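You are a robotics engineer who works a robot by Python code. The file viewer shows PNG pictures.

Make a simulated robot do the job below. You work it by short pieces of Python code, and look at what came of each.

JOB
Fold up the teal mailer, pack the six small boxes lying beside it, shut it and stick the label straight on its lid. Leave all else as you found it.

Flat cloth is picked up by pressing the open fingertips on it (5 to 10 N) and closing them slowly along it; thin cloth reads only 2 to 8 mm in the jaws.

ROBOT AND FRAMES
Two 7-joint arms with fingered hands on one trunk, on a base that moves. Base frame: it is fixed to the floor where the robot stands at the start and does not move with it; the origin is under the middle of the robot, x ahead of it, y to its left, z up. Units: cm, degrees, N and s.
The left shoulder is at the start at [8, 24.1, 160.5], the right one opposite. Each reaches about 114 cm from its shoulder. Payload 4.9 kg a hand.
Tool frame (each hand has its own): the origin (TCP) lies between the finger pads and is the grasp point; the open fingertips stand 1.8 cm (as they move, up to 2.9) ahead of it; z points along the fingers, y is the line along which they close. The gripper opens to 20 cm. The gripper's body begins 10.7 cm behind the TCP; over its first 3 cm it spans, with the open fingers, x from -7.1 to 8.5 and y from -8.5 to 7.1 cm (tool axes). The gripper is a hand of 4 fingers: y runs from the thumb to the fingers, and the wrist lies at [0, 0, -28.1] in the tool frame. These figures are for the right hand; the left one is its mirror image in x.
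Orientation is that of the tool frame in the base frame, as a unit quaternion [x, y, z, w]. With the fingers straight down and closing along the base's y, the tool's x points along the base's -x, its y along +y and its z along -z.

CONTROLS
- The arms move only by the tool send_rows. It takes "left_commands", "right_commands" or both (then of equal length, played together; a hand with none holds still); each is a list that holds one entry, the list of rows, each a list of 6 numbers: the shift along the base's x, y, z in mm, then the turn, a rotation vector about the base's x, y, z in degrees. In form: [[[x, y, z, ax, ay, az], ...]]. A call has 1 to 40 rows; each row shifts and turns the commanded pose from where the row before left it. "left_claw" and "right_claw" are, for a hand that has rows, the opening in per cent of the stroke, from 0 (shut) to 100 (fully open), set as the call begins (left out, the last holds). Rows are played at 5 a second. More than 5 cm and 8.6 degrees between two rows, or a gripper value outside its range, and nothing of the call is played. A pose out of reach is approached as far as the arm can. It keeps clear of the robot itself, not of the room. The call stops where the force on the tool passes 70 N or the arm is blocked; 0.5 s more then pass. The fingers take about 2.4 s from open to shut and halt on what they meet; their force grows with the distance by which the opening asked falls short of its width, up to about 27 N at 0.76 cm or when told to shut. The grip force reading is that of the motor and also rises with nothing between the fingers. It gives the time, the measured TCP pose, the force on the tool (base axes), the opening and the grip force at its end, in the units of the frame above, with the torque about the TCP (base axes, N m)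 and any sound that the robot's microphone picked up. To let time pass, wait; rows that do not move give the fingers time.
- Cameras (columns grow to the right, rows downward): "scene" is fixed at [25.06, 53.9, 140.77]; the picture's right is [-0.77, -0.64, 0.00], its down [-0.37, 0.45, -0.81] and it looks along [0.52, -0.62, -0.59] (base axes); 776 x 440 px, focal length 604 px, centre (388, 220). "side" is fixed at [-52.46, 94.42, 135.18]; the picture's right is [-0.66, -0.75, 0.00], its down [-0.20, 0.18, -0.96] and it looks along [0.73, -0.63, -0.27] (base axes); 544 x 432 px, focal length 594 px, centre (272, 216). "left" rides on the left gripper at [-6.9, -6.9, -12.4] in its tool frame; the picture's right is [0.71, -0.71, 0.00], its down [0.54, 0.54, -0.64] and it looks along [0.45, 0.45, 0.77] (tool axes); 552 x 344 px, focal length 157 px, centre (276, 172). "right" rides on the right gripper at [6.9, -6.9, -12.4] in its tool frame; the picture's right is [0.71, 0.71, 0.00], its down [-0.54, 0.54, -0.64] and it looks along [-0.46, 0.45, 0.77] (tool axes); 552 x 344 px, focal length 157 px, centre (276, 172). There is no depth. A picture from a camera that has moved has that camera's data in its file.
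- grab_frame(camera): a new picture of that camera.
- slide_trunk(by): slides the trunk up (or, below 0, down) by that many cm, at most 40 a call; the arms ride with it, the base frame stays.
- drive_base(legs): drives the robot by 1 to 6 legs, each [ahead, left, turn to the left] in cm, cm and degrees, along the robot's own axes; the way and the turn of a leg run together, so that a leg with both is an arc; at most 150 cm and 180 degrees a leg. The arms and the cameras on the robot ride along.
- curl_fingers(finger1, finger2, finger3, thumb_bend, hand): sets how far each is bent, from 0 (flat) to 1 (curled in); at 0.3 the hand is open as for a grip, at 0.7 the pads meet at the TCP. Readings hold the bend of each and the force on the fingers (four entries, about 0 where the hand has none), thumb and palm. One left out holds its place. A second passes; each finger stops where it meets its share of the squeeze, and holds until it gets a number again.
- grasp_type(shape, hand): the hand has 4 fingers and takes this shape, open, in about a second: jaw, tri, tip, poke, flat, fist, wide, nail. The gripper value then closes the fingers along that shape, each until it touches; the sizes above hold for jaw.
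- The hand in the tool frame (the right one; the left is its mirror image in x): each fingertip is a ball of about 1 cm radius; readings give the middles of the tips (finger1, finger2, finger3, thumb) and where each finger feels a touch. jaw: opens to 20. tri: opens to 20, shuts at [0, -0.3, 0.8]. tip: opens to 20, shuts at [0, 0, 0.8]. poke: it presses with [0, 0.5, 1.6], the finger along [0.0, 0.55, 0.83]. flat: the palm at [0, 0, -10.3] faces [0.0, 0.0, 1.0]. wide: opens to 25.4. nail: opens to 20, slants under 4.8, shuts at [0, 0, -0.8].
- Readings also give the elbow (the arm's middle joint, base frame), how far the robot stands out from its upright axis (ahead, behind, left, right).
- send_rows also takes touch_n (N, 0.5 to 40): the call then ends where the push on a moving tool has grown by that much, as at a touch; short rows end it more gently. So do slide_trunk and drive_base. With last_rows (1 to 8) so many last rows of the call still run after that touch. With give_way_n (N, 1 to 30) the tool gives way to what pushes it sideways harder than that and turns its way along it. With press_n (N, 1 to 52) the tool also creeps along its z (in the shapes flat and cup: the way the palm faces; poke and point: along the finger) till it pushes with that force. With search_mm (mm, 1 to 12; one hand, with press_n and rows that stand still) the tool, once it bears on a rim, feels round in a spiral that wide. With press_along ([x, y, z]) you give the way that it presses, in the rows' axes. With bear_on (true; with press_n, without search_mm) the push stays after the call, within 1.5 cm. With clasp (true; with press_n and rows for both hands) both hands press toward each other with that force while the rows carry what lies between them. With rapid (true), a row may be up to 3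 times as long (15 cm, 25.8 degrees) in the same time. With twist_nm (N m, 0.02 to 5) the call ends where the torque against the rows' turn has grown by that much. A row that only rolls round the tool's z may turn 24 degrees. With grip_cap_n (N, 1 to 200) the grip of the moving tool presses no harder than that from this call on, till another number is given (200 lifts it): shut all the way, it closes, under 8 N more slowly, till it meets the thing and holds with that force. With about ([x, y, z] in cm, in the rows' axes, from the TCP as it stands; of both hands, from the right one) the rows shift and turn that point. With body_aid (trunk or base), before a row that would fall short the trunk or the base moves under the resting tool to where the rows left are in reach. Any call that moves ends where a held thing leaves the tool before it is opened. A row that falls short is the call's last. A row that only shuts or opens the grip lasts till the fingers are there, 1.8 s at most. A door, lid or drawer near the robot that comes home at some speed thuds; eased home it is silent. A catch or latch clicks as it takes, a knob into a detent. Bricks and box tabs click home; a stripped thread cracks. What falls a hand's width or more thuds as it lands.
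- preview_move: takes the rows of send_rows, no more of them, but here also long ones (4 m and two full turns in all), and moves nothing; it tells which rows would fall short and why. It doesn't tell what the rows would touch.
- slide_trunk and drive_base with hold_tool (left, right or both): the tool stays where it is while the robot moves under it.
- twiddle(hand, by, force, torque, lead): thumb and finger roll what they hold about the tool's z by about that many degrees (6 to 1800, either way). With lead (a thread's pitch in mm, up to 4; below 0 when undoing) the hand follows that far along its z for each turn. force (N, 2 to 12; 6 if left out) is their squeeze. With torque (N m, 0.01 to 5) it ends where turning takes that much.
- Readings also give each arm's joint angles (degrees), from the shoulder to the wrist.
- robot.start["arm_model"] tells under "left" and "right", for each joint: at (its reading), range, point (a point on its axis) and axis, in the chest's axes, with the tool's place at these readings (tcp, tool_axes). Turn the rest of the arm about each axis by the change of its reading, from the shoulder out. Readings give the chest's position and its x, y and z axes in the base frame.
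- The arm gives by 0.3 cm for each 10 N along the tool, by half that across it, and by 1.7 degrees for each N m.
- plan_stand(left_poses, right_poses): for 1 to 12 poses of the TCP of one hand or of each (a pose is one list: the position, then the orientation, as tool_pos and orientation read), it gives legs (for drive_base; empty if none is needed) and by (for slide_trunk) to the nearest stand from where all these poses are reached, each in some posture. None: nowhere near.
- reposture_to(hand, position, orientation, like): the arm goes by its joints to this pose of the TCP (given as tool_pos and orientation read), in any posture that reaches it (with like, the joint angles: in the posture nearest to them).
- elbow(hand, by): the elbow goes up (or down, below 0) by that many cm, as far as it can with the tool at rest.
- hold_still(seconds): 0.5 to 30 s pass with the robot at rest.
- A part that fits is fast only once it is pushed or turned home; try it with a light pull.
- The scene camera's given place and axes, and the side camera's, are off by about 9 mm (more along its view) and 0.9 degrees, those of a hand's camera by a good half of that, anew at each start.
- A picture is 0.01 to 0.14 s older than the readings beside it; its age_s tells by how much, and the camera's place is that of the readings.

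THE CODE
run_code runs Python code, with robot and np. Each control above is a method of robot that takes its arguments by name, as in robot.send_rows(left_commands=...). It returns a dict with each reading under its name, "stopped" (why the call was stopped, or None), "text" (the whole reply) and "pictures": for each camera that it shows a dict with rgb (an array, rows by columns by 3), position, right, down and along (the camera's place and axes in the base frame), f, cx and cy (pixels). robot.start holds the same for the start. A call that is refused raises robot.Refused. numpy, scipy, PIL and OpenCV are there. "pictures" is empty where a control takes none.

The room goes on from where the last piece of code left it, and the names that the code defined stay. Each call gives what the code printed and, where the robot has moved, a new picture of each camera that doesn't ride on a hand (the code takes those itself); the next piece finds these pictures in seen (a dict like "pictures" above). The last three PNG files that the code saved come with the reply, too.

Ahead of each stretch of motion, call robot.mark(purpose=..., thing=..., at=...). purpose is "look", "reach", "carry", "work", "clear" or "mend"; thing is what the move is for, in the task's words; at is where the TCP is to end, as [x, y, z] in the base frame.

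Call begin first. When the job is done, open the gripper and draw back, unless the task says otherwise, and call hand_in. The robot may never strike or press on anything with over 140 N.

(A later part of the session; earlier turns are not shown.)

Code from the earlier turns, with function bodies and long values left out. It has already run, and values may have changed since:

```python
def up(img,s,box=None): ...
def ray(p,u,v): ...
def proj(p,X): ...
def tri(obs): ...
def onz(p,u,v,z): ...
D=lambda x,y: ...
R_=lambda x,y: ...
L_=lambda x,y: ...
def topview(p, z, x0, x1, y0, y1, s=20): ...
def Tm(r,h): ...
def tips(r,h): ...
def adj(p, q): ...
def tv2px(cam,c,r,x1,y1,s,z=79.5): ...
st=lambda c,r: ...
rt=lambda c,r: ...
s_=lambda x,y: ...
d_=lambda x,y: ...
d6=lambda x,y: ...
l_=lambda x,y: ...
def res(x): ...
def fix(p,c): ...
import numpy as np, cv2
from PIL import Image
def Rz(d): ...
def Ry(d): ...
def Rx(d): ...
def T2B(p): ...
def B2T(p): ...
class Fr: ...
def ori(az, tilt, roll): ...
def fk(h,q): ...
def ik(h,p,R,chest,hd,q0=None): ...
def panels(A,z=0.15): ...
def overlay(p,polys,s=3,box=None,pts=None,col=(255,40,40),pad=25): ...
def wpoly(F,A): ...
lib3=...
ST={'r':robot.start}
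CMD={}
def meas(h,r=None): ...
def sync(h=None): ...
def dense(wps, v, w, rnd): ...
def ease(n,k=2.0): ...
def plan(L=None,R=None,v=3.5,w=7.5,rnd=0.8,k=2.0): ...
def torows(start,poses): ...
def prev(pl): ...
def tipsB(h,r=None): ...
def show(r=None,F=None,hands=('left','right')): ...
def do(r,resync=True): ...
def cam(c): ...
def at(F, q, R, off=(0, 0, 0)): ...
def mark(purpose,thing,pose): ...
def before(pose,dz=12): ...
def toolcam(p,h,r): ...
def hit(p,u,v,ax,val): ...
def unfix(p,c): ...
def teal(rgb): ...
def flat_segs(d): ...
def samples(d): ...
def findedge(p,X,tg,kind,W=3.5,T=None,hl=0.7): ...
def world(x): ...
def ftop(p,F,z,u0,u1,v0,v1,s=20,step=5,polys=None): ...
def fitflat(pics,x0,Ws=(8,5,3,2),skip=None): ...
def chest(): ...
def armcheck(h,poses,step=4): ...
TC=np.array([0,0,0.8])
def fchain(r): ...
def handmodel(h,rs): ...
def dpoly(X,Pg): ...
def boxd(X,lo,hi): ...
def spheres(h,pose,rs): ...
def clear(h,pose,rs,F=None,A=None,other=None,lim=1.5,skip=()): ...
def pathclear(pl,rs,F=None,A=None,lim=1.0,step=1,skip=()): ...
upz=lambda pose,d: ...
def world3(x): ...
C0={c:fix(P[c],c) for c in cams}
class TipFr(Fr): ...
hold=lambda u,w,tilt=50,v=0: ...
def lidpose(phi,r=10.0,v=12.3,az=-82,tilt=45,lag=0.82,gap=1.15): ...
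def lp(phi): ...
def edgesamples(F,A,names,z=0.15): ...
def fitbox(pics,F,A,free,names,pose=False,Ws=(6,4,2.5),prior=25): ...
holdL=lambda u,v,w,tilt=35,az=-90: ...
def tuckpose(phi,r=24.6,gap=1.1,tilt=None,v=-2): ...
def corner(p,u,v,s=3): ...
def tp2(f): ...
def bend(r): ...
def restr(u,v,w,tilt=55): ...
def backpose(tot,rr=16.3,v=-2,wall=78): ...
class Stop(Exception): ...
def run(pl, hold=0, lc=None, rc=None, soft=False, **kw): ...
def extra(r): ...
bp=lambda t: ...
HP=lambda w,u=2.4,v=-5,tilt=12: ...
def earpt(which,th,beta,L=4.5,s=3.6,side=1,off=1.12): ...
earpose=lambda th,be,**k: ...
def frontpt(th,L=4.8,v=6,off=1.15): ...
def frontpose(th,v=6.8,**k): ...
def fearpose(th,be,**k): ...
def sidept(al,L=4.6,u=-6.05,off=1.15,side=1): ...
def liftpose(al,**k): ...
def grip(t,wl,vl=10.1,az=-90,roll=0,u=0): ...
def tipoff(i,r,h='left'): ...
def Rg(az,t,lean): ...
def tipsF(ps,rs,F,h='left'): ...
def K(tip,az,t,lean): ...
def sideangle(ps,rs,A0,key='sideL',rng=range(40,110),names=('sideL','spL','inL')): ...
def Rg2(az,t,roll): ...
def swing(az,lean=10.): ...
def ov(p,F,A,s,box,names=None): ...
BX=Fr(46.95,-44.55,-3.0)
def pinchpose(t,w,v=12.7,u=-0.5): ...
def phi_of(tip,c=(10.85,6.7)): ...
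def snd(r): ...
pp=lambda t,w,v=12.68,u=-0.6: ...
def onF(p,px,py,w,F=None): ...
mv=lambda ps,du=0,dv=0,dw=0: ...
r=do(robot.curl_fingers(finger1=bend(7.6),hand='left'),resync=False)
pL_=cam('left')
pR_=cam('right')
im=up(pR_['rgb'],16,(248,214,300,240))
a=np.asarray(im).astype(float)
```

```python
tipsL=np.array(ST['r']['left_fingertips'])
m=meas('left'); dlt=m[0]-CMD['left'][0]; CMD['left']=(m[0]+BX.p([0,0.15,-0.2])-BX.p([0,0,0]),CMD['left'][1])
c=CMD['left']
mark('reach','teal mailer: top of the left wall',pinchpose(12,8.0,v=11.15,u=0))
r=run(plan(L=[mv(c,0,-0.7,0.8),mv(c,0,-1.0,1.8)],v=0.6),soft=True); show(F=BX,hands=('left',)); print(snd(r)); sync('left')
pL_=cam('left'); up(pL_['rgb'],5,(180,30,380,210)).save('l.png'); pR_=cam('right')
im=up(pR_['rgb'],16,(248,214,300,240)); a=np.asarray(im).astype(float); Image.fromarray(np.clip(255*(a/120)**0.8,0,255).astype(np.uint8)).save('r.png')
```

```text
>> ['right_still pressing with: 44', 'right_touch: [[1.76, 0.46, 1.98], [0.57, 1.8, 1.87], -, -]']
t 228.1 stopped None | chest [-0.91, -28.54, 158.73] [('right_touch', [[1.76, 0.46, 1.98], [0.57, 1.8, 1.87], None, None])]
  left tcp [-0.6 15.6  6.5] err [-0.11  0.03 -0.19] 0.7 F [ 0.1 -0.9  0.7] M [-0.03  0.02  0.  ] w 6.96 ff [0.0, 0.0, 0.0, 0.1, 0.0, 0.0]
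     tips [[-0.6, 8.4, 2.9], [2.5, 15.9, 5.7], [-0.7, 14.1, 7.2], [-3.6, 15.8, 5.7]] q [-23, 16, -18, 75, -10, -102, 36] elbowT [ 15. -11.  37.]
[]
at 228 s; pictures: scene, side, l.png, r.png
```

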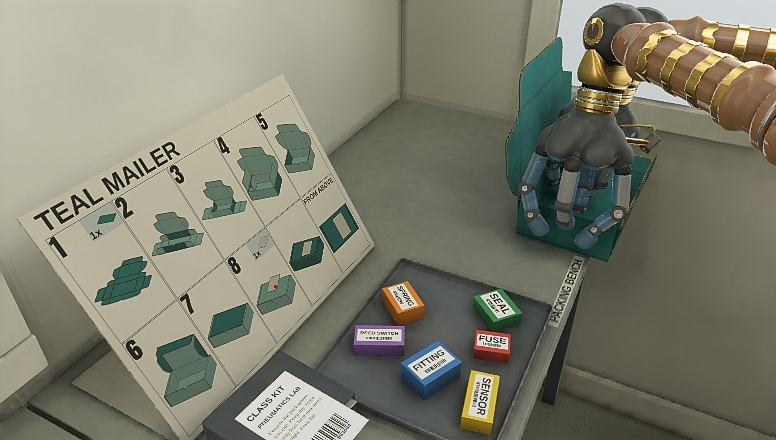

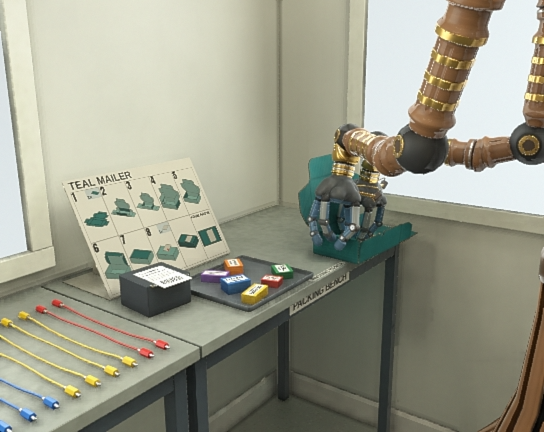

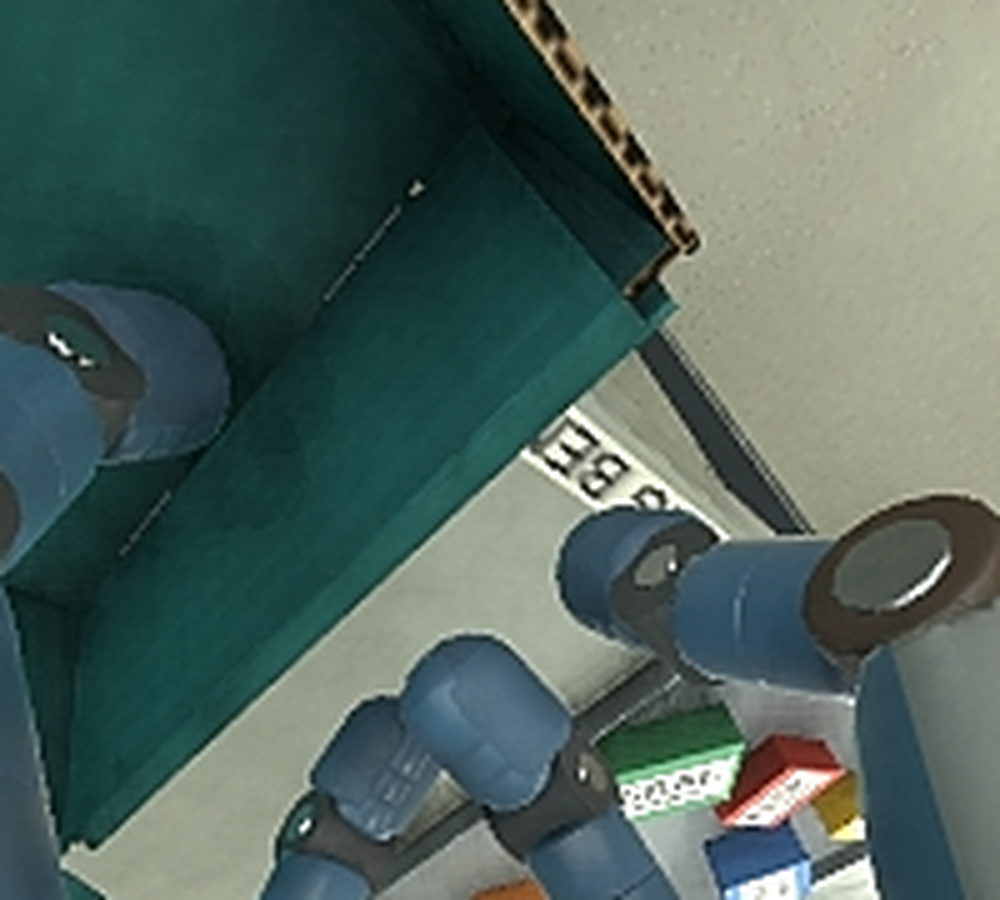

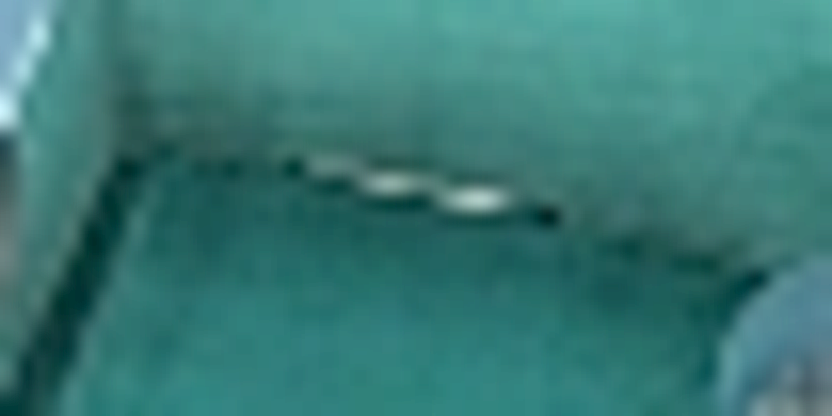

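```python
for nm,(x,y) in {'spine inner front':(622,297),'spine outer front':(652,330),'spine inner rear':(72,822),'spine outer rear':(95,845)}.items(): print(nm,[onF(pL_,180+x/5-0.5,30+y/5-0.5,w).round(2) for w in (6.6,6.9)])
Aup=dict(back=85,lid=-3,front=84,sideL=90,spL=90,inL=90,earbL=90,earfL=90)
top=lambda w,t=14: pinchpose(t,w,v=11.15,u=-0.2)
way=[pinchpose(0,8.3,v=14.0,u=-0.5),top(9.0,12),top(8.35)]
pl=plan(L=way,v=1.3,w=5)
for i,ps in enumerate(pl['left']): print(i,clear('left',ps,[7.6,3,1,3],BX,Aup,other=(CMD['right'],[2]*4),lim=0.7))
mark('work','teal mailer: press the top of the left wall down',top(7.8))
r=run(pl); show(F=BX,hands=('left',))
r=run({'left':[CMD['left']]*10},press_n=24,press_along=[0,0,-1],soft=True); show(F=BX); print(snd(r))
pL_=cam('left'); up(pL_['rgb'],2).save('l.png'); pR_=cam('right')
im=up(pR_['rgb'],16,(248,214,300,240)); a=np.asarray(im).astype(float); Image.fromarray(np.clip(255*(a/120)**0.8,0,255).astype(np.uint8)).save('r.png')
```

```text
spine inner front [array([-6.73, 11.14,  6.6 ]), array([-6.74, 10.94,  6.9 ])]
spine outer front [array([-6.76, 11.83,  6.6 ]), array([-6.77, 11.61,  6.9 ])]
spine inner rear [array([ 7.32, 10.82,  6.6 ]), array([ 6.86, 10.63,  6.9 ])]
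spine outer rear [array([ 8.01, 11.62,  6.6 ]), array([ 7.53, 11.4 ,  6.9 ])]
0 {}
1 {}
2 {}
3 {'otherhand': (2.5, 'f1mid')}
4 {'otherhand': (2.1, 'f1mid')}
5 {'otherhand': (1.8, 'f1mid')}
6 {'otherhand': (1.2, 'f1mid')}
7 {'otherhand': (0.8, 'f1mid')}
8 {'sideL': (0.5, 'f3tip'), 'spL': (0.5, 'f3tip'), 'inL': (0.6, 'f2tip'), 'otherhand': (0.9, 'f1mid')}
  >> ['right_still pressing with: 44', 'right_touch: [[1.73, 0.67, 1.93], [0.57, 1.82, 1.92], -, -]']
t 231.1 stopped None | chest [-0.96, -28.53, 158.73] [('right_touch', [[1.73, 0.67, 1.93], [0.57, 1.82, 1.92], None, None])]
  left tcp [-0.18 11.21  9.03] err [ 0.02 -0.13 -0.1 ] 0.4 F [ 0.4 -0.3 -0.3] M [ 0.02 -0.03 -0.01] w 6.76 ff [0.0, 0.1, 0.1, 0.0, 0.1, 0.0]
     tips [[-0.2, 3.6, 10.1], [2.9, 11.0, 8.3], [-0.3, 10.3, 10.5], [-3.2, 11.0, 8.3]] q [-17, 8, -11, 90, 14, -91, 25] elbowT [11. -8. 35.]
  >> ['left_mean force: [-1.78, 0.63, 20.57]', 'left_touch: [-, [0.46, 2.59, 2.0], -, [0.46, -3.13, 1.99]]', 'right_mean force: [-3.89, -0.38, 42.93]', 'right_still pressing with: 44', 'right_touch: [[1.76, 0.45, 1.87], [0.7, 1.76, 1.92], -, -]']
t 233.4 stopped None | chest [-1.09, -28.62, 158.79] [('left_touch', [None, [0.46, 2.59, 2.0], None, [0.46, -3.13, 1.99]]), ('right_touch', [[1.76, 0.45, 1.87], [0.7, 1.76, 1.92], None, None])]
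  left tcp [-0.03 11.24  8.93] err [ 0.17 -0.11 -0.2 ] 0.4 F [-0.8  1.  23.1] M [ 0.04  0.47 -0.09] w 6.76 ff [0.1, 4.5, 0.0, 0.0, 17.4, 0.0]
     tips [[-0.1, 3.7, 10.0], [2.8, 11.0, 8.1], [-0.1, 10.3, 10.4], [-3.0, 11.1, 8.0]] q [-17, 9, -10, 88, 14, -91, 25] elbowT [11. -7. 35.]
  right tcp [ 3.65 -4.96  2.61] err [0.11 0.23 0.03] 0.2 F [-4.   0.8 44.5] M [-0.06  0.67  0.01] w 1.84 ff [22.1, 21.4, 0.1, 0.0, 0.0, 0.1]
     tips [[2.6, -6.5, 1.5], [2.5, -3.6, 1.5], [5.1, -3.5, 2.2], [5.2, -6.3, 2.0]] q [0, -2, -2, 93, -1, -78, -131] elbowT [  3. -52.  34.]
[]
at 233 s; pictures: scene, side, l.png, r.png
```

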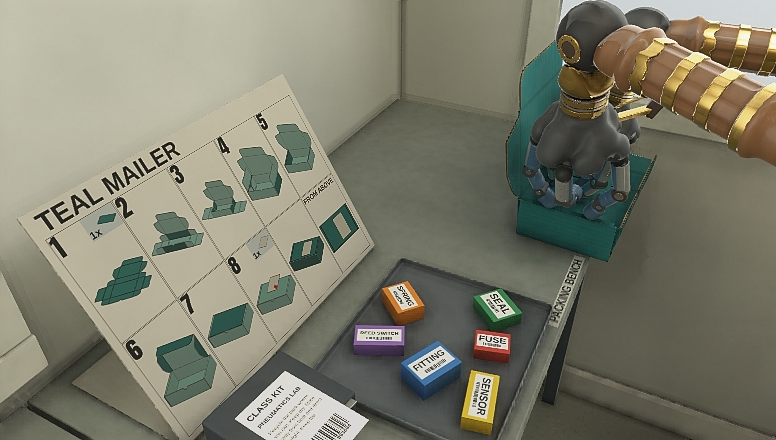

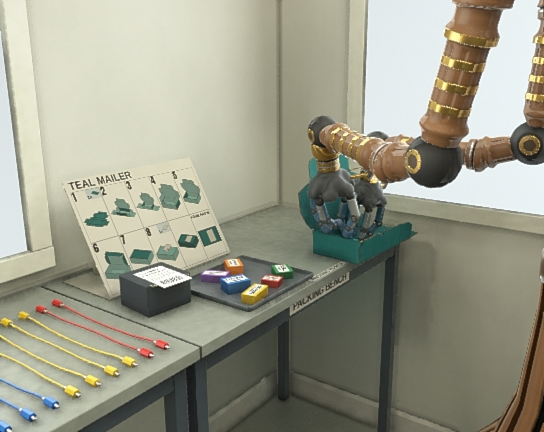

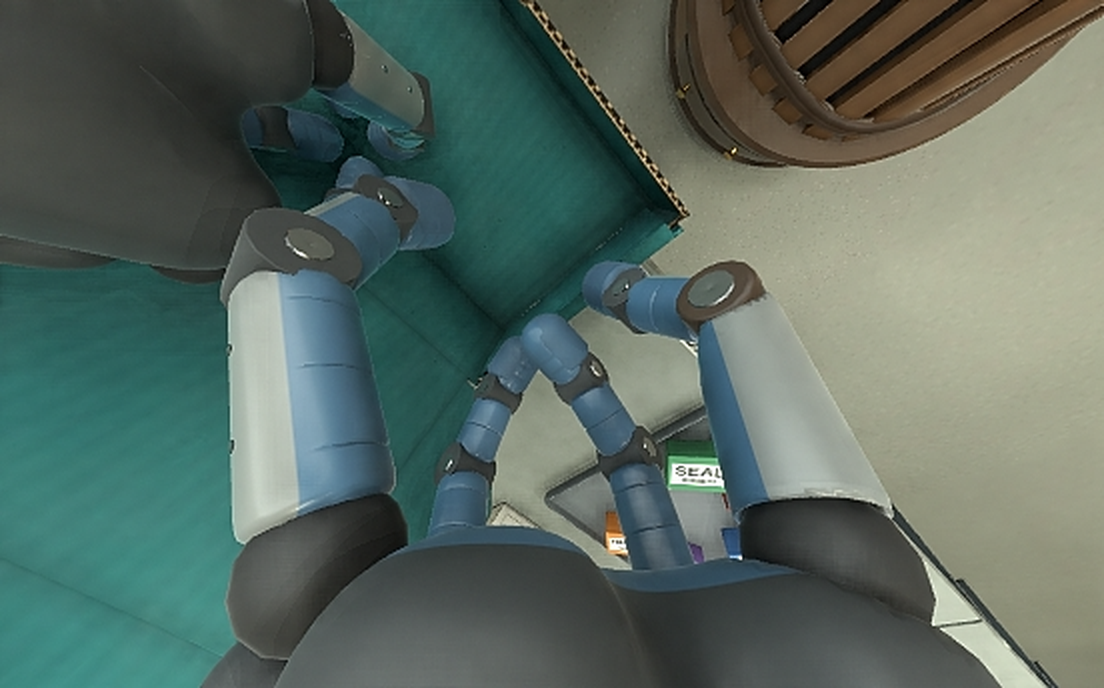

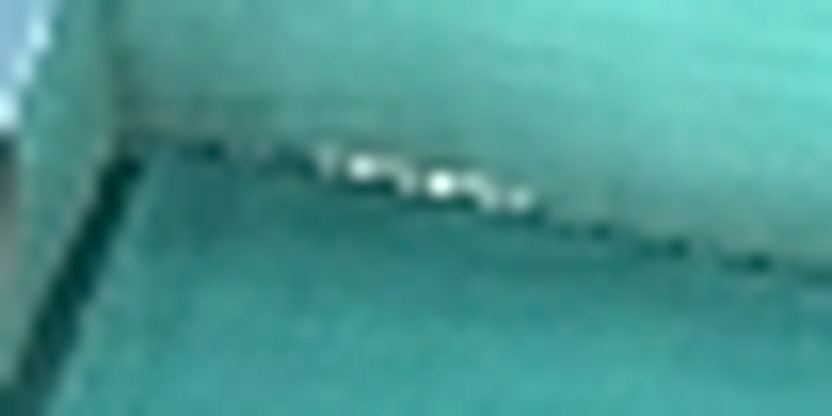

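```python
i=lib3.find('def extra'); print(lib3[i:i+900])
im=up(pL_['rgb'],12,(250,95,350,175)); a=np.asarray(im).astype(float); Image.fromarray(np.clip(255*(a/130)**0.8,0,255).astype(np.uint8)).save('l.png')
print(BX.inv(pL_['position']).round(1))
C=C0['scene'] if isinstance(C0,dict) else None
pD=cam('side'); up(pD['rgb'],8,(300,215,420,275)).save('s.png')
pS=cam('scene'); up(pS['rgb'],6,(65,290,165,410)).save('r.png')
```

```text
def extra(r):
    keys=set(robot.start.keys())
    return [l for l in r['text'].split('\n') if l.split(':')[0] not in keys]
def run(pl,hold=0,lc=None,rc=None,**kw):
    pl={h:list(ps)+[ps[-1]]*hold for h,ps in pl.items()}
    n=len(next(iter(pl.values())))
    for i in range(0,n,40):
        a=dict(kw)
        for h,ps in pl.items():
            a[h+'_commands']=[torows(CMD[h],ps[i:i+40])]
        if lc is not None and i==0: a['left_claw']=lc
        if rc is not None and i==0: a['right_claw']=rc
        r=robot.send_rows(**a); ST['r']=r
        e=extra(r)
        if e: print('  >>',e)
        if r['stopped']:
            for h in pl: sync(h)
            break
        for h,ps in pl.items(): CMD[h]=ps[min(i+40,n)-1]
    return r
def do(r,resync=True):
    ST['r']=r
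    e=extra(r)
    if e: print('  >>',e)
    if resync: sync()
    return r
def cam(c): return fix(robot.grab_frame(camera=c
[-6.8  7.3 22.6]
at 233 s; pictures: l.png, s.png, r.png
```

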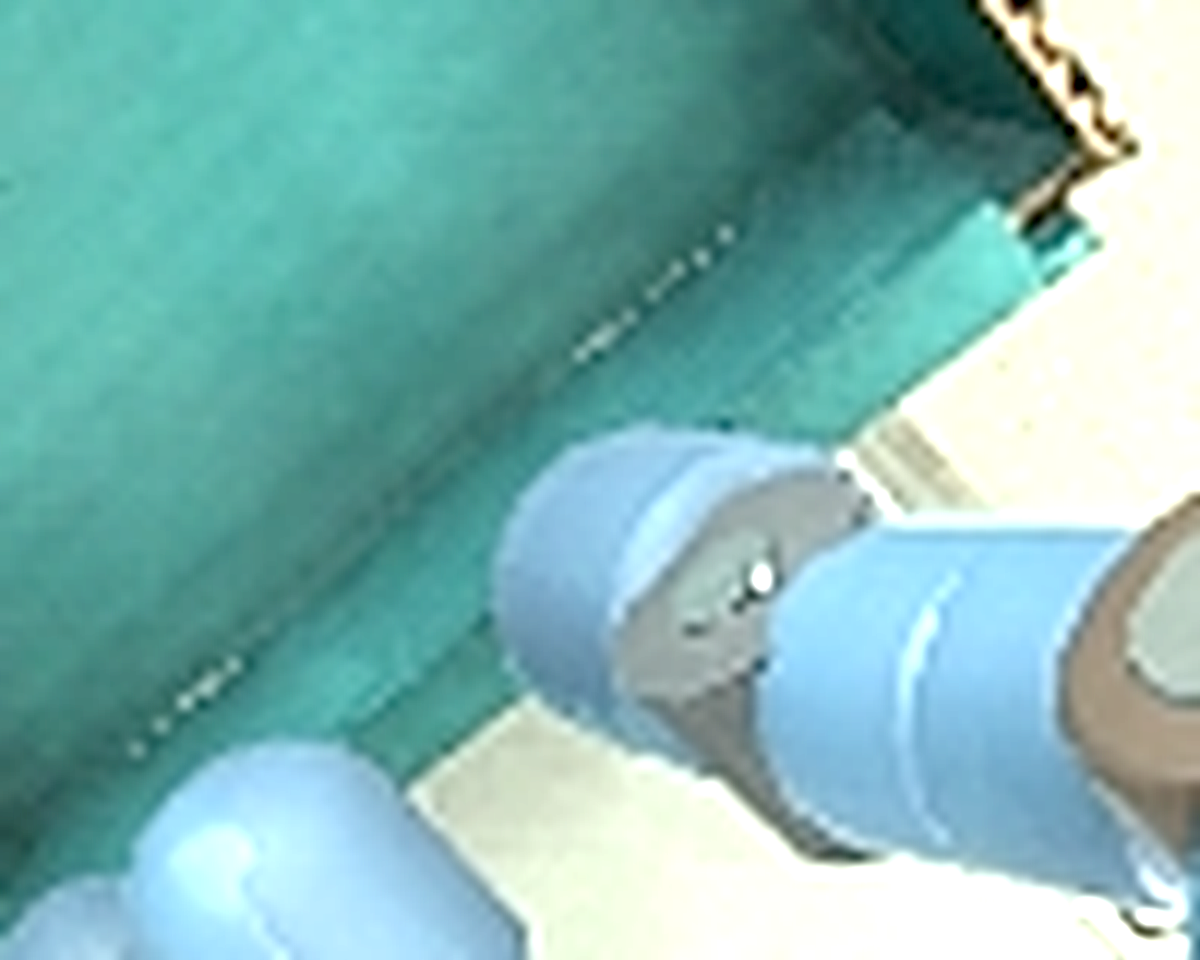

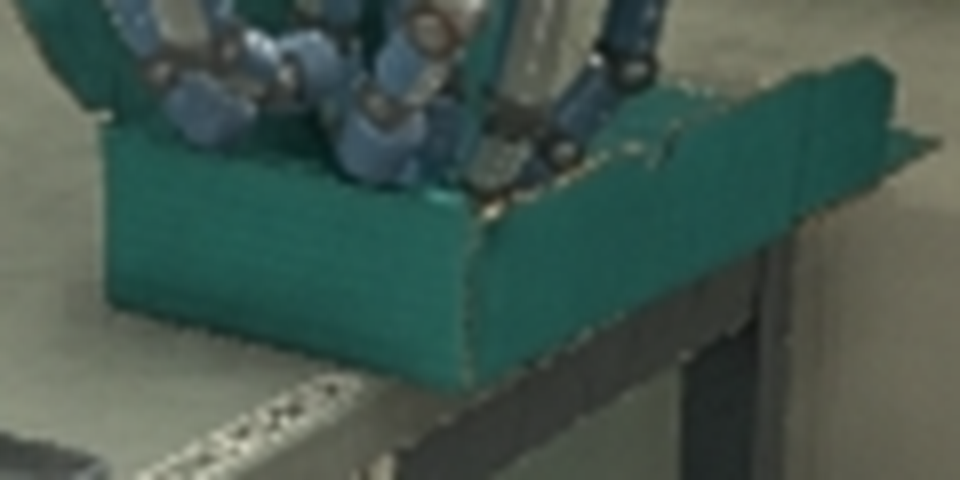

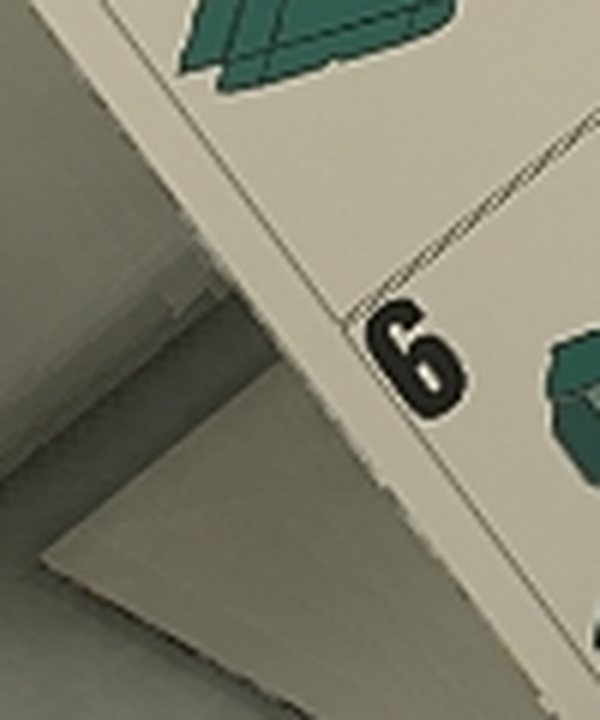

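```python
print([k for k in robot.start.keys() if not k.startswith(('left','right'))])
m=meas('left'); CMD['left']=(m[0]+np.array([0,0,-0.55]),CMD['left'][1])
c=CMD['left']
r=run(plan(L=[mv(c,0,0,0.85),mv(c,0.2,-0.38,0.85)],v=0.4),soft=True); show(F=BX,hands=('left',))
r=run({'left':[CMD['left']]*14},press_n=42,press_along=[0,0,-1],soft=True); show(F=BX); print(snd(r))
pL_=cam('left'); pR_=cam('right')
im=up(pL_['rgb'],12,(250,95,350,175)); a=np.asarray(im).astype(float); Image.fromarray(np.clip(255*(a/130)**0.8,0,255).astype(np.uint8)).save('l.png')
im=up(pR_['rgb'],16,(248,214,300,240)); a=np.asarray(im).astype(float); Image.fromarray(np.clip(255*(a/120)**0.8,0,255).astype(np.uint8)).save('r.png')
```

```text
['stopped', 'text', 'clock', 'trunk travel left (down, up)', 'robot x, y, heading', 'stands out', 'chest position', 'chest axes', 'pictures', 'arm_model']
  >> ['left_touch: [-, [0.52, 2.62, 2.04], -, -]', 'right_still pressing with: 44', 'right_touch: [[1.8, 0.64, 1.88], [0.62, 1.76, 1.93], -, [-0.78, -6.79, -4.18]]', 'stopped in row 5 (left hand): the held thing left the tool; the commanded pose is now the measured one']
  >> ['right_still pressing with: 44', 'right_touch: [[1.71, 0.56, 1.86], [0.45, 1.74, 1.87], -, [-0.82, -6.95, -4.22]]']
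t 235.8 stopped None | chest [-1.02, -28.68, 158.71] [('right_touch', [[1.71, 0.56, 1.86], [0.45, 1.74, 1.87], None, [-0.82, -6.95, -4.22]])]
  left tcp [-0.03 10.91  9.09] err [-0.2   0.06 -0.14] 0.5 F [-0.1  0.5  0.3] M [ 0.02  0.05 -0.01] w 6.76 ff [0.1, 0.1, 0.0, 0.1, 0.0, 0.1]
     tips [[-0.0, 3.3, 10.1], [2.9, 10.7, 8.2], [-0.1, 10.0, 10.5], [-3.1, 10.7, 8.3]] q [-17, 9, -11, 88, 14, -92, 26] elbowT [11. -8. 35.]
  >> ['left_mean force: [-4.36, 0.34, 36.56]', 'left_touch: [-, [0.53, 2.78, 1.9], -, [0.6, -3.02, 1.98]]', 'right_mean force: [-2.14, 0.09, 41.78]', 'right_still pressing with: 44', 'right_touch: [[1.7, 0.54, 1.9], [0.52, 1.83, 1.88], -, [-0.86, -6.9, -4.22]]', 'heard: click, click']
t 239.0 stopped None | chest [-1.35, -28.68, 158.69] [('left_touch', [None, [0.53, 2.78, 1.9], None, [0.6, -3.02, 1.98]]), ('right_touch', [[1.7, 0.54, 1.9], [0.52, 1.83, 1.88], None, [-0.86, -6.9, -4.22]]), ('heard', 'click, click')]
  left tcp [ 0.17 10.86  8.95] err [ 0.    0.   -0.28] 1.0 F [-5.6  1.2 42.9] M [ 0.06  0.7  -0.07] w 6.74 ff [0.0, 12.8, 0.1, 0.0, 30.1, 0.1]
     tips [[0.2, 3.3, 10.1], [3.1, 10.5, 8.1], [0.1, 10.0, 10.4], [-2.7, 10.6, 8.1]] q [-17, 10, -10, 87, 15, -91, 26] elbowT [12. -8. 35.]
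  right tcp [ 3.62 -5.06  2.54] err [ 0.08  0.12 -0.04] 0.4 F [-1.9 -0.5 44.7] M [-0.04  0.52 -0.02] w 1.99 ff [23.9, 19.6, 0.0, 0.0, 0.6, 0.0]
     tips [[2.5, -6.5, 1.5], [2.4, -3.5, 1.5], [5.1, -3.6, 2.1], [5.3, -6.4, 2.0]] q [0, -3, -2, 92, -1, -78, -131] elbowT [  3. -52.  34.]
['heard: click, click']
at 239 s; pictures: scene, side, l.png, r.png
```

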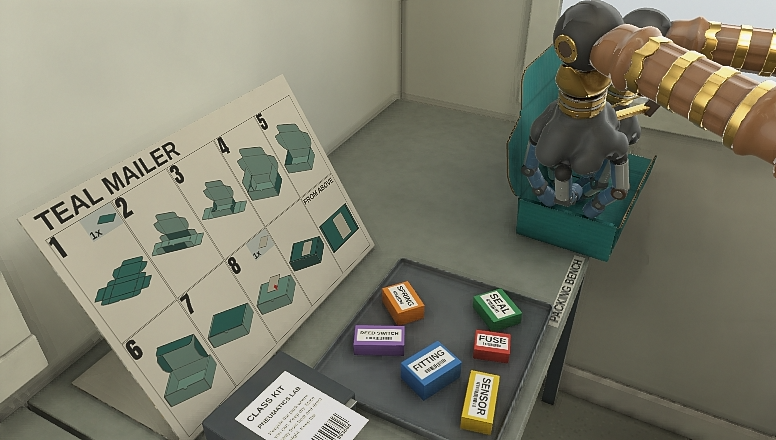

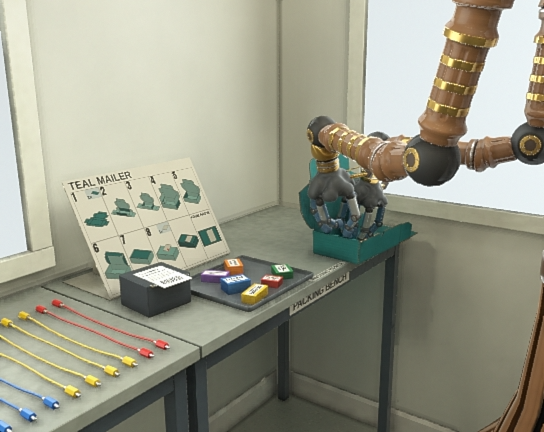

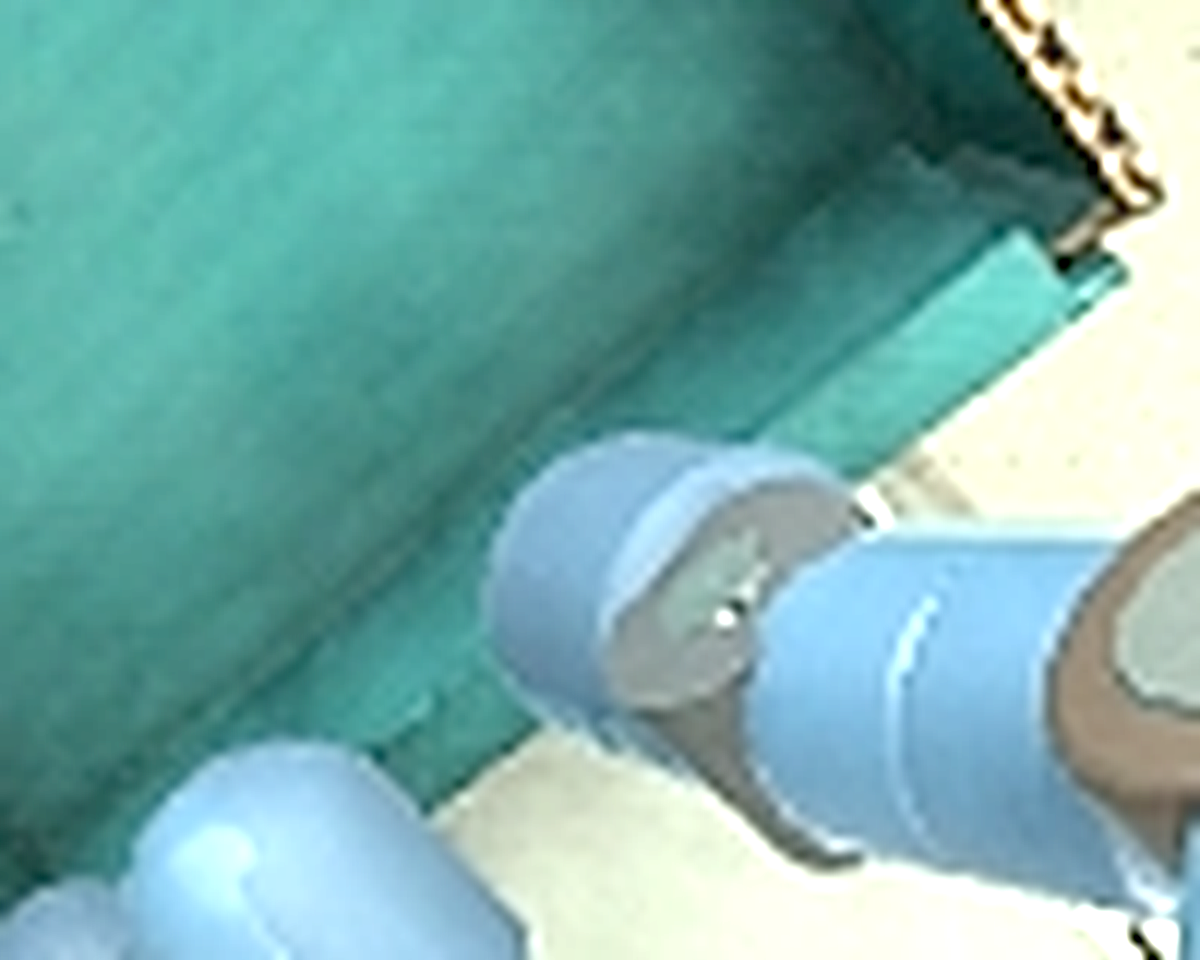

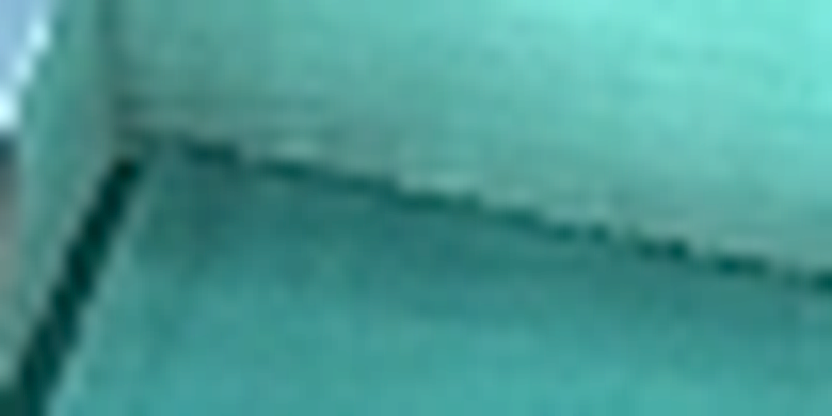

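```python
CAMo={'left':np.array([-6.9,-6.9,-12.4]),'right':np.array([6.9,-6.9,-12.4])}
for roll in (45,135,-45,-135):
    R_=ori(0,10,roll); print('L',roll,(R_@CAMo['left']).round(1),[(R_@tipoff(i,2)).round(1).tolist() for i in range(4)])
for az,t,roll in ((0,0,0),(90,10,0),(90,10,90),(90,10,-90)):
    R_=ori(az,t,roll); print('R',az,t,roll,(R_@CAMo['right']).round(1),[(R_@tipoff(i,10,'right')).round(1).tolist() for i in range(4)])
pS=cam('scene'); pD=cam('side')
AL=dict(back=85,lid=-3,front=85,sideL=90,spL=90,inL=90,earbL=90,earfL=90)
F1,A1=fitbox([pS,pL_,pR_,pD],BX,AL,['back','lid','front'],['base','back','lid','tuck','wingL','wingR','front','earfR','earbR','sideL','sideR','inR'],pose=True,Ws=(5,3,2.5),prior=5)
```

```text
L 45 [-2.2 -9.8 12.2] [[1.5, -1.4, -0.5], [1.5, 1.4, -0.5], [-1.3, 1.4, -1.0], [-1.3, -1.4, -1.0]]
L 135 [-11.8  -0.   10.5] [[-1.3, -1.4, -1.0], [1.5, -1.4, -0.5], [1.5, 1.4, -0.5], [-1.3, 1.4, -1.0]]
L -45 [ 7.5  0.  13.9] [[1.5, 1.4, -0.5], [-1.3, 1.4, -1.0], [-1.3, -1.4, -1.0], [1.5, -1.4, -0.5]]
L -135 [-2.2  9.8 12.2] [[-1.3, 1.4, -1.0], [-1.3, -1.4, -1.0], [1.5, -1.4, -0.5], [1.5, 1.4, -0.5]]
R 0 0 0 [-6.9 -6.9 12.4] [[-10.0, 0.0, -0.8], [0.0, 10.0, -0.8], [10.0, 0.0, -0.8], [0.0, -10.0, -0.8]]
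R 90 10 0 [ 6.9 -8.9 11. ] [[-0.0, -9.7, -2.5], [-10.0, 0.1, -0.8], [0.0, 10.0, 0.9], [10.0, 0.1, -0.8]]
R 90 10 90 [-6.9 -8.9 11. ] [[-10.0, 0.1, -0.8], [-0.0, 10.0, 0.9], [10.0, 0.1, -0.8], [0.0, -9.7, -2.5]]
R 90 10 -90 [ 6.9  4.6 13.4] [[10.0, 0.1, -0.8], [-0.0, -9.7, -2.5], [-10.0, 0.1, -0.8], [0.0, 10.0, 0.9]]
fit {'back': (90.4, 1.0), 'lid': (-7.9, 1.9), 'front': (80.3, 1.7), 'a': (47.1, 0.1), 'b': (-44.4, 0.0), 'h': (-3.6, 0.2)} 174 0.46
at 239 s; pictures: none, as the robot has not moved
```

```python
BX=Fr(47.05,-44.5,-3.4); BX1=Fr(47.0,-32.4,-8.0); AL=dict(back=87,lid=-5,front=84,sideL=90,spL=90,inL=90,earbL=90,earfL=90)
for h,dz in (('left',-1.0),('right',-1.15)):
    m=meas(h); print(h,(m[0]-CMD[h][0]).round(2))
RE=lambda F,u,v,w,t=10: at(F,[u,v,w],ori(90,t,90),TC)
W_=RE(BX1,-4.0,-19.0,12.0); print(BX.inv(W_[0]).round(1))
drag=lambda F,v,w=6.1,t=4: at(F,[0.3,v,w],ori(-90,t,0),TC)
oldL,oldR=CMD['left'],CMD['right']
CMD['left']=meas('left'); CMD['right']=meas('right')
Rw=[HP(7.0,u=0.8,v=-5.3,tilt=10),at(BX,[-2.5,-6.2,12],ori(45,10,20),TC),W_]
Lw=[drag(BX,10.7,8.9,13),drag(BX,9.5,8.5,9),drag(BX,9.35,6.1)]
plA=plan(L=Lw,R=Rw,v=2.2,w=6); print(len(plA['left']))
pathclear(plA,{'left':[7.6,3,1,3],'right':[2]*4},BX,AL,lim=0.7)
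CMD['left']=Lw[-1]; CMD['right']=W_
Fm=lambda f:Fr(BX.a+(BX1.a-BX.a)*f,BX.b+(BX1.b-BX.b)*f,BX.h+(BX1.h-BX.h)*f)
print('drag')
for f in (0,.25,.5,.75,1): print(f,clear('left',drag(Fm(f),9.75),[7.6,3,1,3],Fm(f),AL,other=(W_,[10.5 if f>0.2 else 2]*4),lim=1.0),clear('right',W_,[10.5]*4,Fm(f),AL,lim=1.0))
CMD['left'],CMD['right']=oldL,oldR
```

```text
left [ 0.    0.   -0.28]
right [ 0.06  0.13 -0.04]
[-6.3 -6.7 12.8]
14
0 l {'wingL': (0.6, 'f2mid'), 'sideL': (0.3, 'f3tip'), 'spL': (0.3, 'f3tip'), 'inL': (0.5, 'f3tip'), 'otherhand': (0.3, 'f1mid')}
0 r {'back': (0.3, 'thmid'), 'lid': (0.1, 'thmid'), 'wingR': (0.5, 'thmid'), 'otherhand': (0.3, 'body')}
1 l {'wingL': (0.6, 'f2mid'), 'sideL': (0.6, 'f3tip'), 'spL': (0.6, 'f3tip'), 'otherhand': (0.4, 'f1mid')}
1 r {'lid': (0.7, 'thmid'), 'otherhand': (0.4, 'body')}
2 l {'wingL': (0.6, 'f2mid'), 'sideL': (0.6, 'f3tip'), 'spL': (0.6, 'f3tip'), 'otherhand': (0.9, 'f1mid')}
2 r {'otherhand': (0.9, 'body')}
3 l {'wingL': (0.5, 'f2mid'), 'sideL': (0.6, 'f3tip'), 'spL': (0.6, 'f3tip'), 'inL': (0.6, 'f3tip'), 'otherhand': (1.9, 'f1prox')}
3 r {'otherhand': (1.9, 'body')}
4 l {'lid': (0.6, 'f2mid'), 'wingL': (0.5, 'f2mid'), 'sideL': (0.5, 'f3tip'), 'spL': (0.4, 'f3tip'), 'inL': (0.4, 'f3tip')}
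5 l {'lid': (0.6, 'f2mid'), 'wingL': (0.5, 'f2mid'), 'sideL': (0.4, 'f3tip'), 'spL': (0.3, 'f3tip'), 'inL': (0.3, 'f3tip')}
6 l {'lid': (0.5, 'f2mid'), 'wingL': (0.4, 'f2mid'), 'sideL': (0.3, 'f3tip'), 'spL': (0.1, 'f3tip'), 'inL': (0.1, 'f3tip')}
7 l {'lid': (0.4, 'f2mid'), 'wingL': (0.4, 'f2mid'), 'sideL': (0.2, 'f3tip'), 'spL': (-0.1, 'f3tip'), 'inL': (-0.1, 'f3tip')}
8 l {'lid': (0.4, 'f2mid'), 'wingL': (0.4, 'f2mid'), 'sideL': (0.1, 'f3dist'), 'spL': (-0.3, 'f3tip'), 'inL': (-0.3, 'f3tip')}
9 l {'lid': (0.3, 'f2mid'), 'wingL': (0.4, 'f2mid'), 'sideL': (-0.1, 'f3dist'), 'spL': (-0.4, 'f3tip'), 'inL': (-0.4, 'f3tip'), 'otherhand': (2.4, 'cam')}
9 r {'otherhand': (2.4, 'f2prox')}
10 l {'lid': (0.3, 'f2mid'), 'wingL': (0.3, 'f2mid'), 'sideL': (-0.4, 'f3dist'), 'spL': (-0.6, 'f3tip'), 'inL': (-0.6, 'f3tip'), 'otherhand': (2.2, 'cam')}
10 r {'otherhand': (2.2, 'f2prox')}
11 l {'earbL': (0.5, 'f3tip'), 'lid': (0.2, 'f2mid'), 'wingL': (0.3, 'f2mid'), 'earfL': (0.7, 'thdist'), 'sideL': (-0.6, 'f3dist'), 'spL': (-1.0, 'f3dist'), 'inL': (-0.9, 'f3dist'), 'otherhand': (2.0, 'cam')}
11 r {'otherhand': (2.0, 'f2prox')}
12 l {'earbL': (0.3, 'f3tip'), 'lid': (0.2, 'f2mid'), 'wingL': (0.3, 'f2mid'), 'earfL': (0.5, 'f3tip'), 'sideL': (-0.8, 'f3dist'), 'spL': (-1.1, 'f3dist'), 'inL': (-1.1, 'f3dist'), 'otherhand': (1.8, 'cam')}
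12 r {'otherhand': (1.8, 'f2prox')}
13 l {'earbL': (0.2, 'f3tip'), 'lid': (0.2, 'f2mid'), 'wingL': (0.3, 'f2mid'), 'earfL': (0.5, 'f3dist'), 'sideL': (-1.0, 'f3dist'), 'spL': (-1.0, 'f3dist'), 'inL': (-1.1, 'f3dist'), 'otherhand': (1.8, 'cam')}
13 r {'otherhand': (1.8, 'f2prox')}
drag
0 {'earbL': (0.0, 'f3tip'), 'lid': (0.2, 'f2mid'), 'wingL': (0.2, 'f2mid'), 'earfL': (0.2, 'thdist'), 'sideL': (-0.9, 'f3dist'), 'spL': (-0.9, 'f3dist'), 'inL': (-1.0, 'f3tip'), 'otherhand': (2.2, 'cam')} {}
0.25 {'earbL': (0.0, 'f3tip'), 'lid': (0.2, 'f2mid'), 'wingL': (0.2, 'f2mid'), 'earfL': (0.2, 'thdist'), 'sideL': (-0.9, 'f3dist'), 'spL': (-0.9, 'f3dist'), 'inL': (-1.0, 'f3tip'), 'otherhand': (2.1, 'cam')} {}
0.5 {'earbL': (0.0, 'f3tip'), 'lid': (0.2, 'f2mid'), 'wingL': (0.2, 'f2mid'), 'earfL': (0.2, 'thdist'), 'sideL': (-0.9, 'f3dist'), 'spL': (-0.9, 'f3dist'), 'inL': (-1.0, 'f3tip')} {}
0.75 {'earbL': (0.0, 'f3tip'), 'lid': (0.2, 'f2mid'), 'wingL': (0.2, 'f2mid'), 'earfL': (0.2, 'thdist'), 'sideL': (-0.9, 'f3dist'), 'spL': (-0.9, 'f3dist'), 'inL': (-1.0, 'f3tip')} {}
1 {'earbL': (0.0, 'f3tip'), 'lid': (0.2, 'f2mid'), 'wingL': (0.2, 'f2mid'), 'earfL': (0.2, 'thdist'), 'sideL': (-0.9, 'f3dist'), 'spL': (-0.9, 'f3dist'), 'inL': (-1.0, 'f3tip')} {}
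at 239 s; pictures: none, as the robot has not moved
```

```python
CMD['left']=(meas('left')[0]+[0,0,-1.2],CMD['left'][1]); CMD['right']=(meas('right')[0]+[0,0,-1.25],CMD['right'][1])
drag=lambda F,v,w=6.1,t=4: at(F,[-0.1,v,w],ori(-90,t,0),TC)
Rw=[HP(2.4,u=2.0,v=-5.4),HP(7.0,u=0.6,v=-6.3,tilt=10),at(BX,[-2.8,-6.8,12],ori(45,10,20),TC),W_]
Lw=[drag(BX,10.65,9.2,14),drag(BX,10.6,9.25,13),drag(BX,9.6,8.9,9),drag(BX,9.2,7.3,6)]
plA=plan(L=Lw,R=Rw,v=2.2,w=6); print(len(plA['left']))
mark('reach','teal mailer: inside its left wall, to slide it left',Lw[-1])
r=run(plA); show(F=BX); sync()
pL_=cam('left'); up(pL_['rgb'],2).save('l.png'); pR_=cam('right'); up(pR_['rgb'],2).save('r.png')
```

```text
14
  >> ['left_touch: [-, -, -, [0.67, -3.06, 1.84]]', 'stopped in row 7 (left hand): the held thing left the tool; the commanded pose is now the measured one']
t 243.7 stopped None | chest [-0.44, -28.67, 158.83] []
  left tcp [-0.35  9.23  7.95] err [-0.25 -0.05 -0.15] 0.1 F [ 0.3 -0.9  0.7] M [-0.02 -0.06  0.  ] w 6.75 ff [0.1, 0.0, 0.0, 0.0, 0.0, 0.0]
     tips [[-0.4, 1.6, 7.9], [2.6, 9.0, 7.1], [-0.4, 8.1, 9.3], [-3.3, 9.1, 7.2]] q [-21, 12, -14, 85, 8, -93, 31] elbowT [13. -9. 36.]
  right tcp [-6.41 -6.48 12.82] err [-0.13  0.2   0.03] 0.2 F [ 0.7 -0.3 -0.7] M [-0.01  0.    0.01] w 1.99 ff [0.2, 0.1, 0.1, 0.1, 0.1, 0.0]
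     tips [[-8.4, -6.2, 11.9], [-6.4, -4.4, 12.3], [-4.4, -6.5, 12.1], [-6.7, -8.2, 11.7]] q [7, -9, -1, 114, 10, -104, -85] elbowT [ -2. -51.  34.]
at 244 s; pictures: scene, side, l.png, r.png
```

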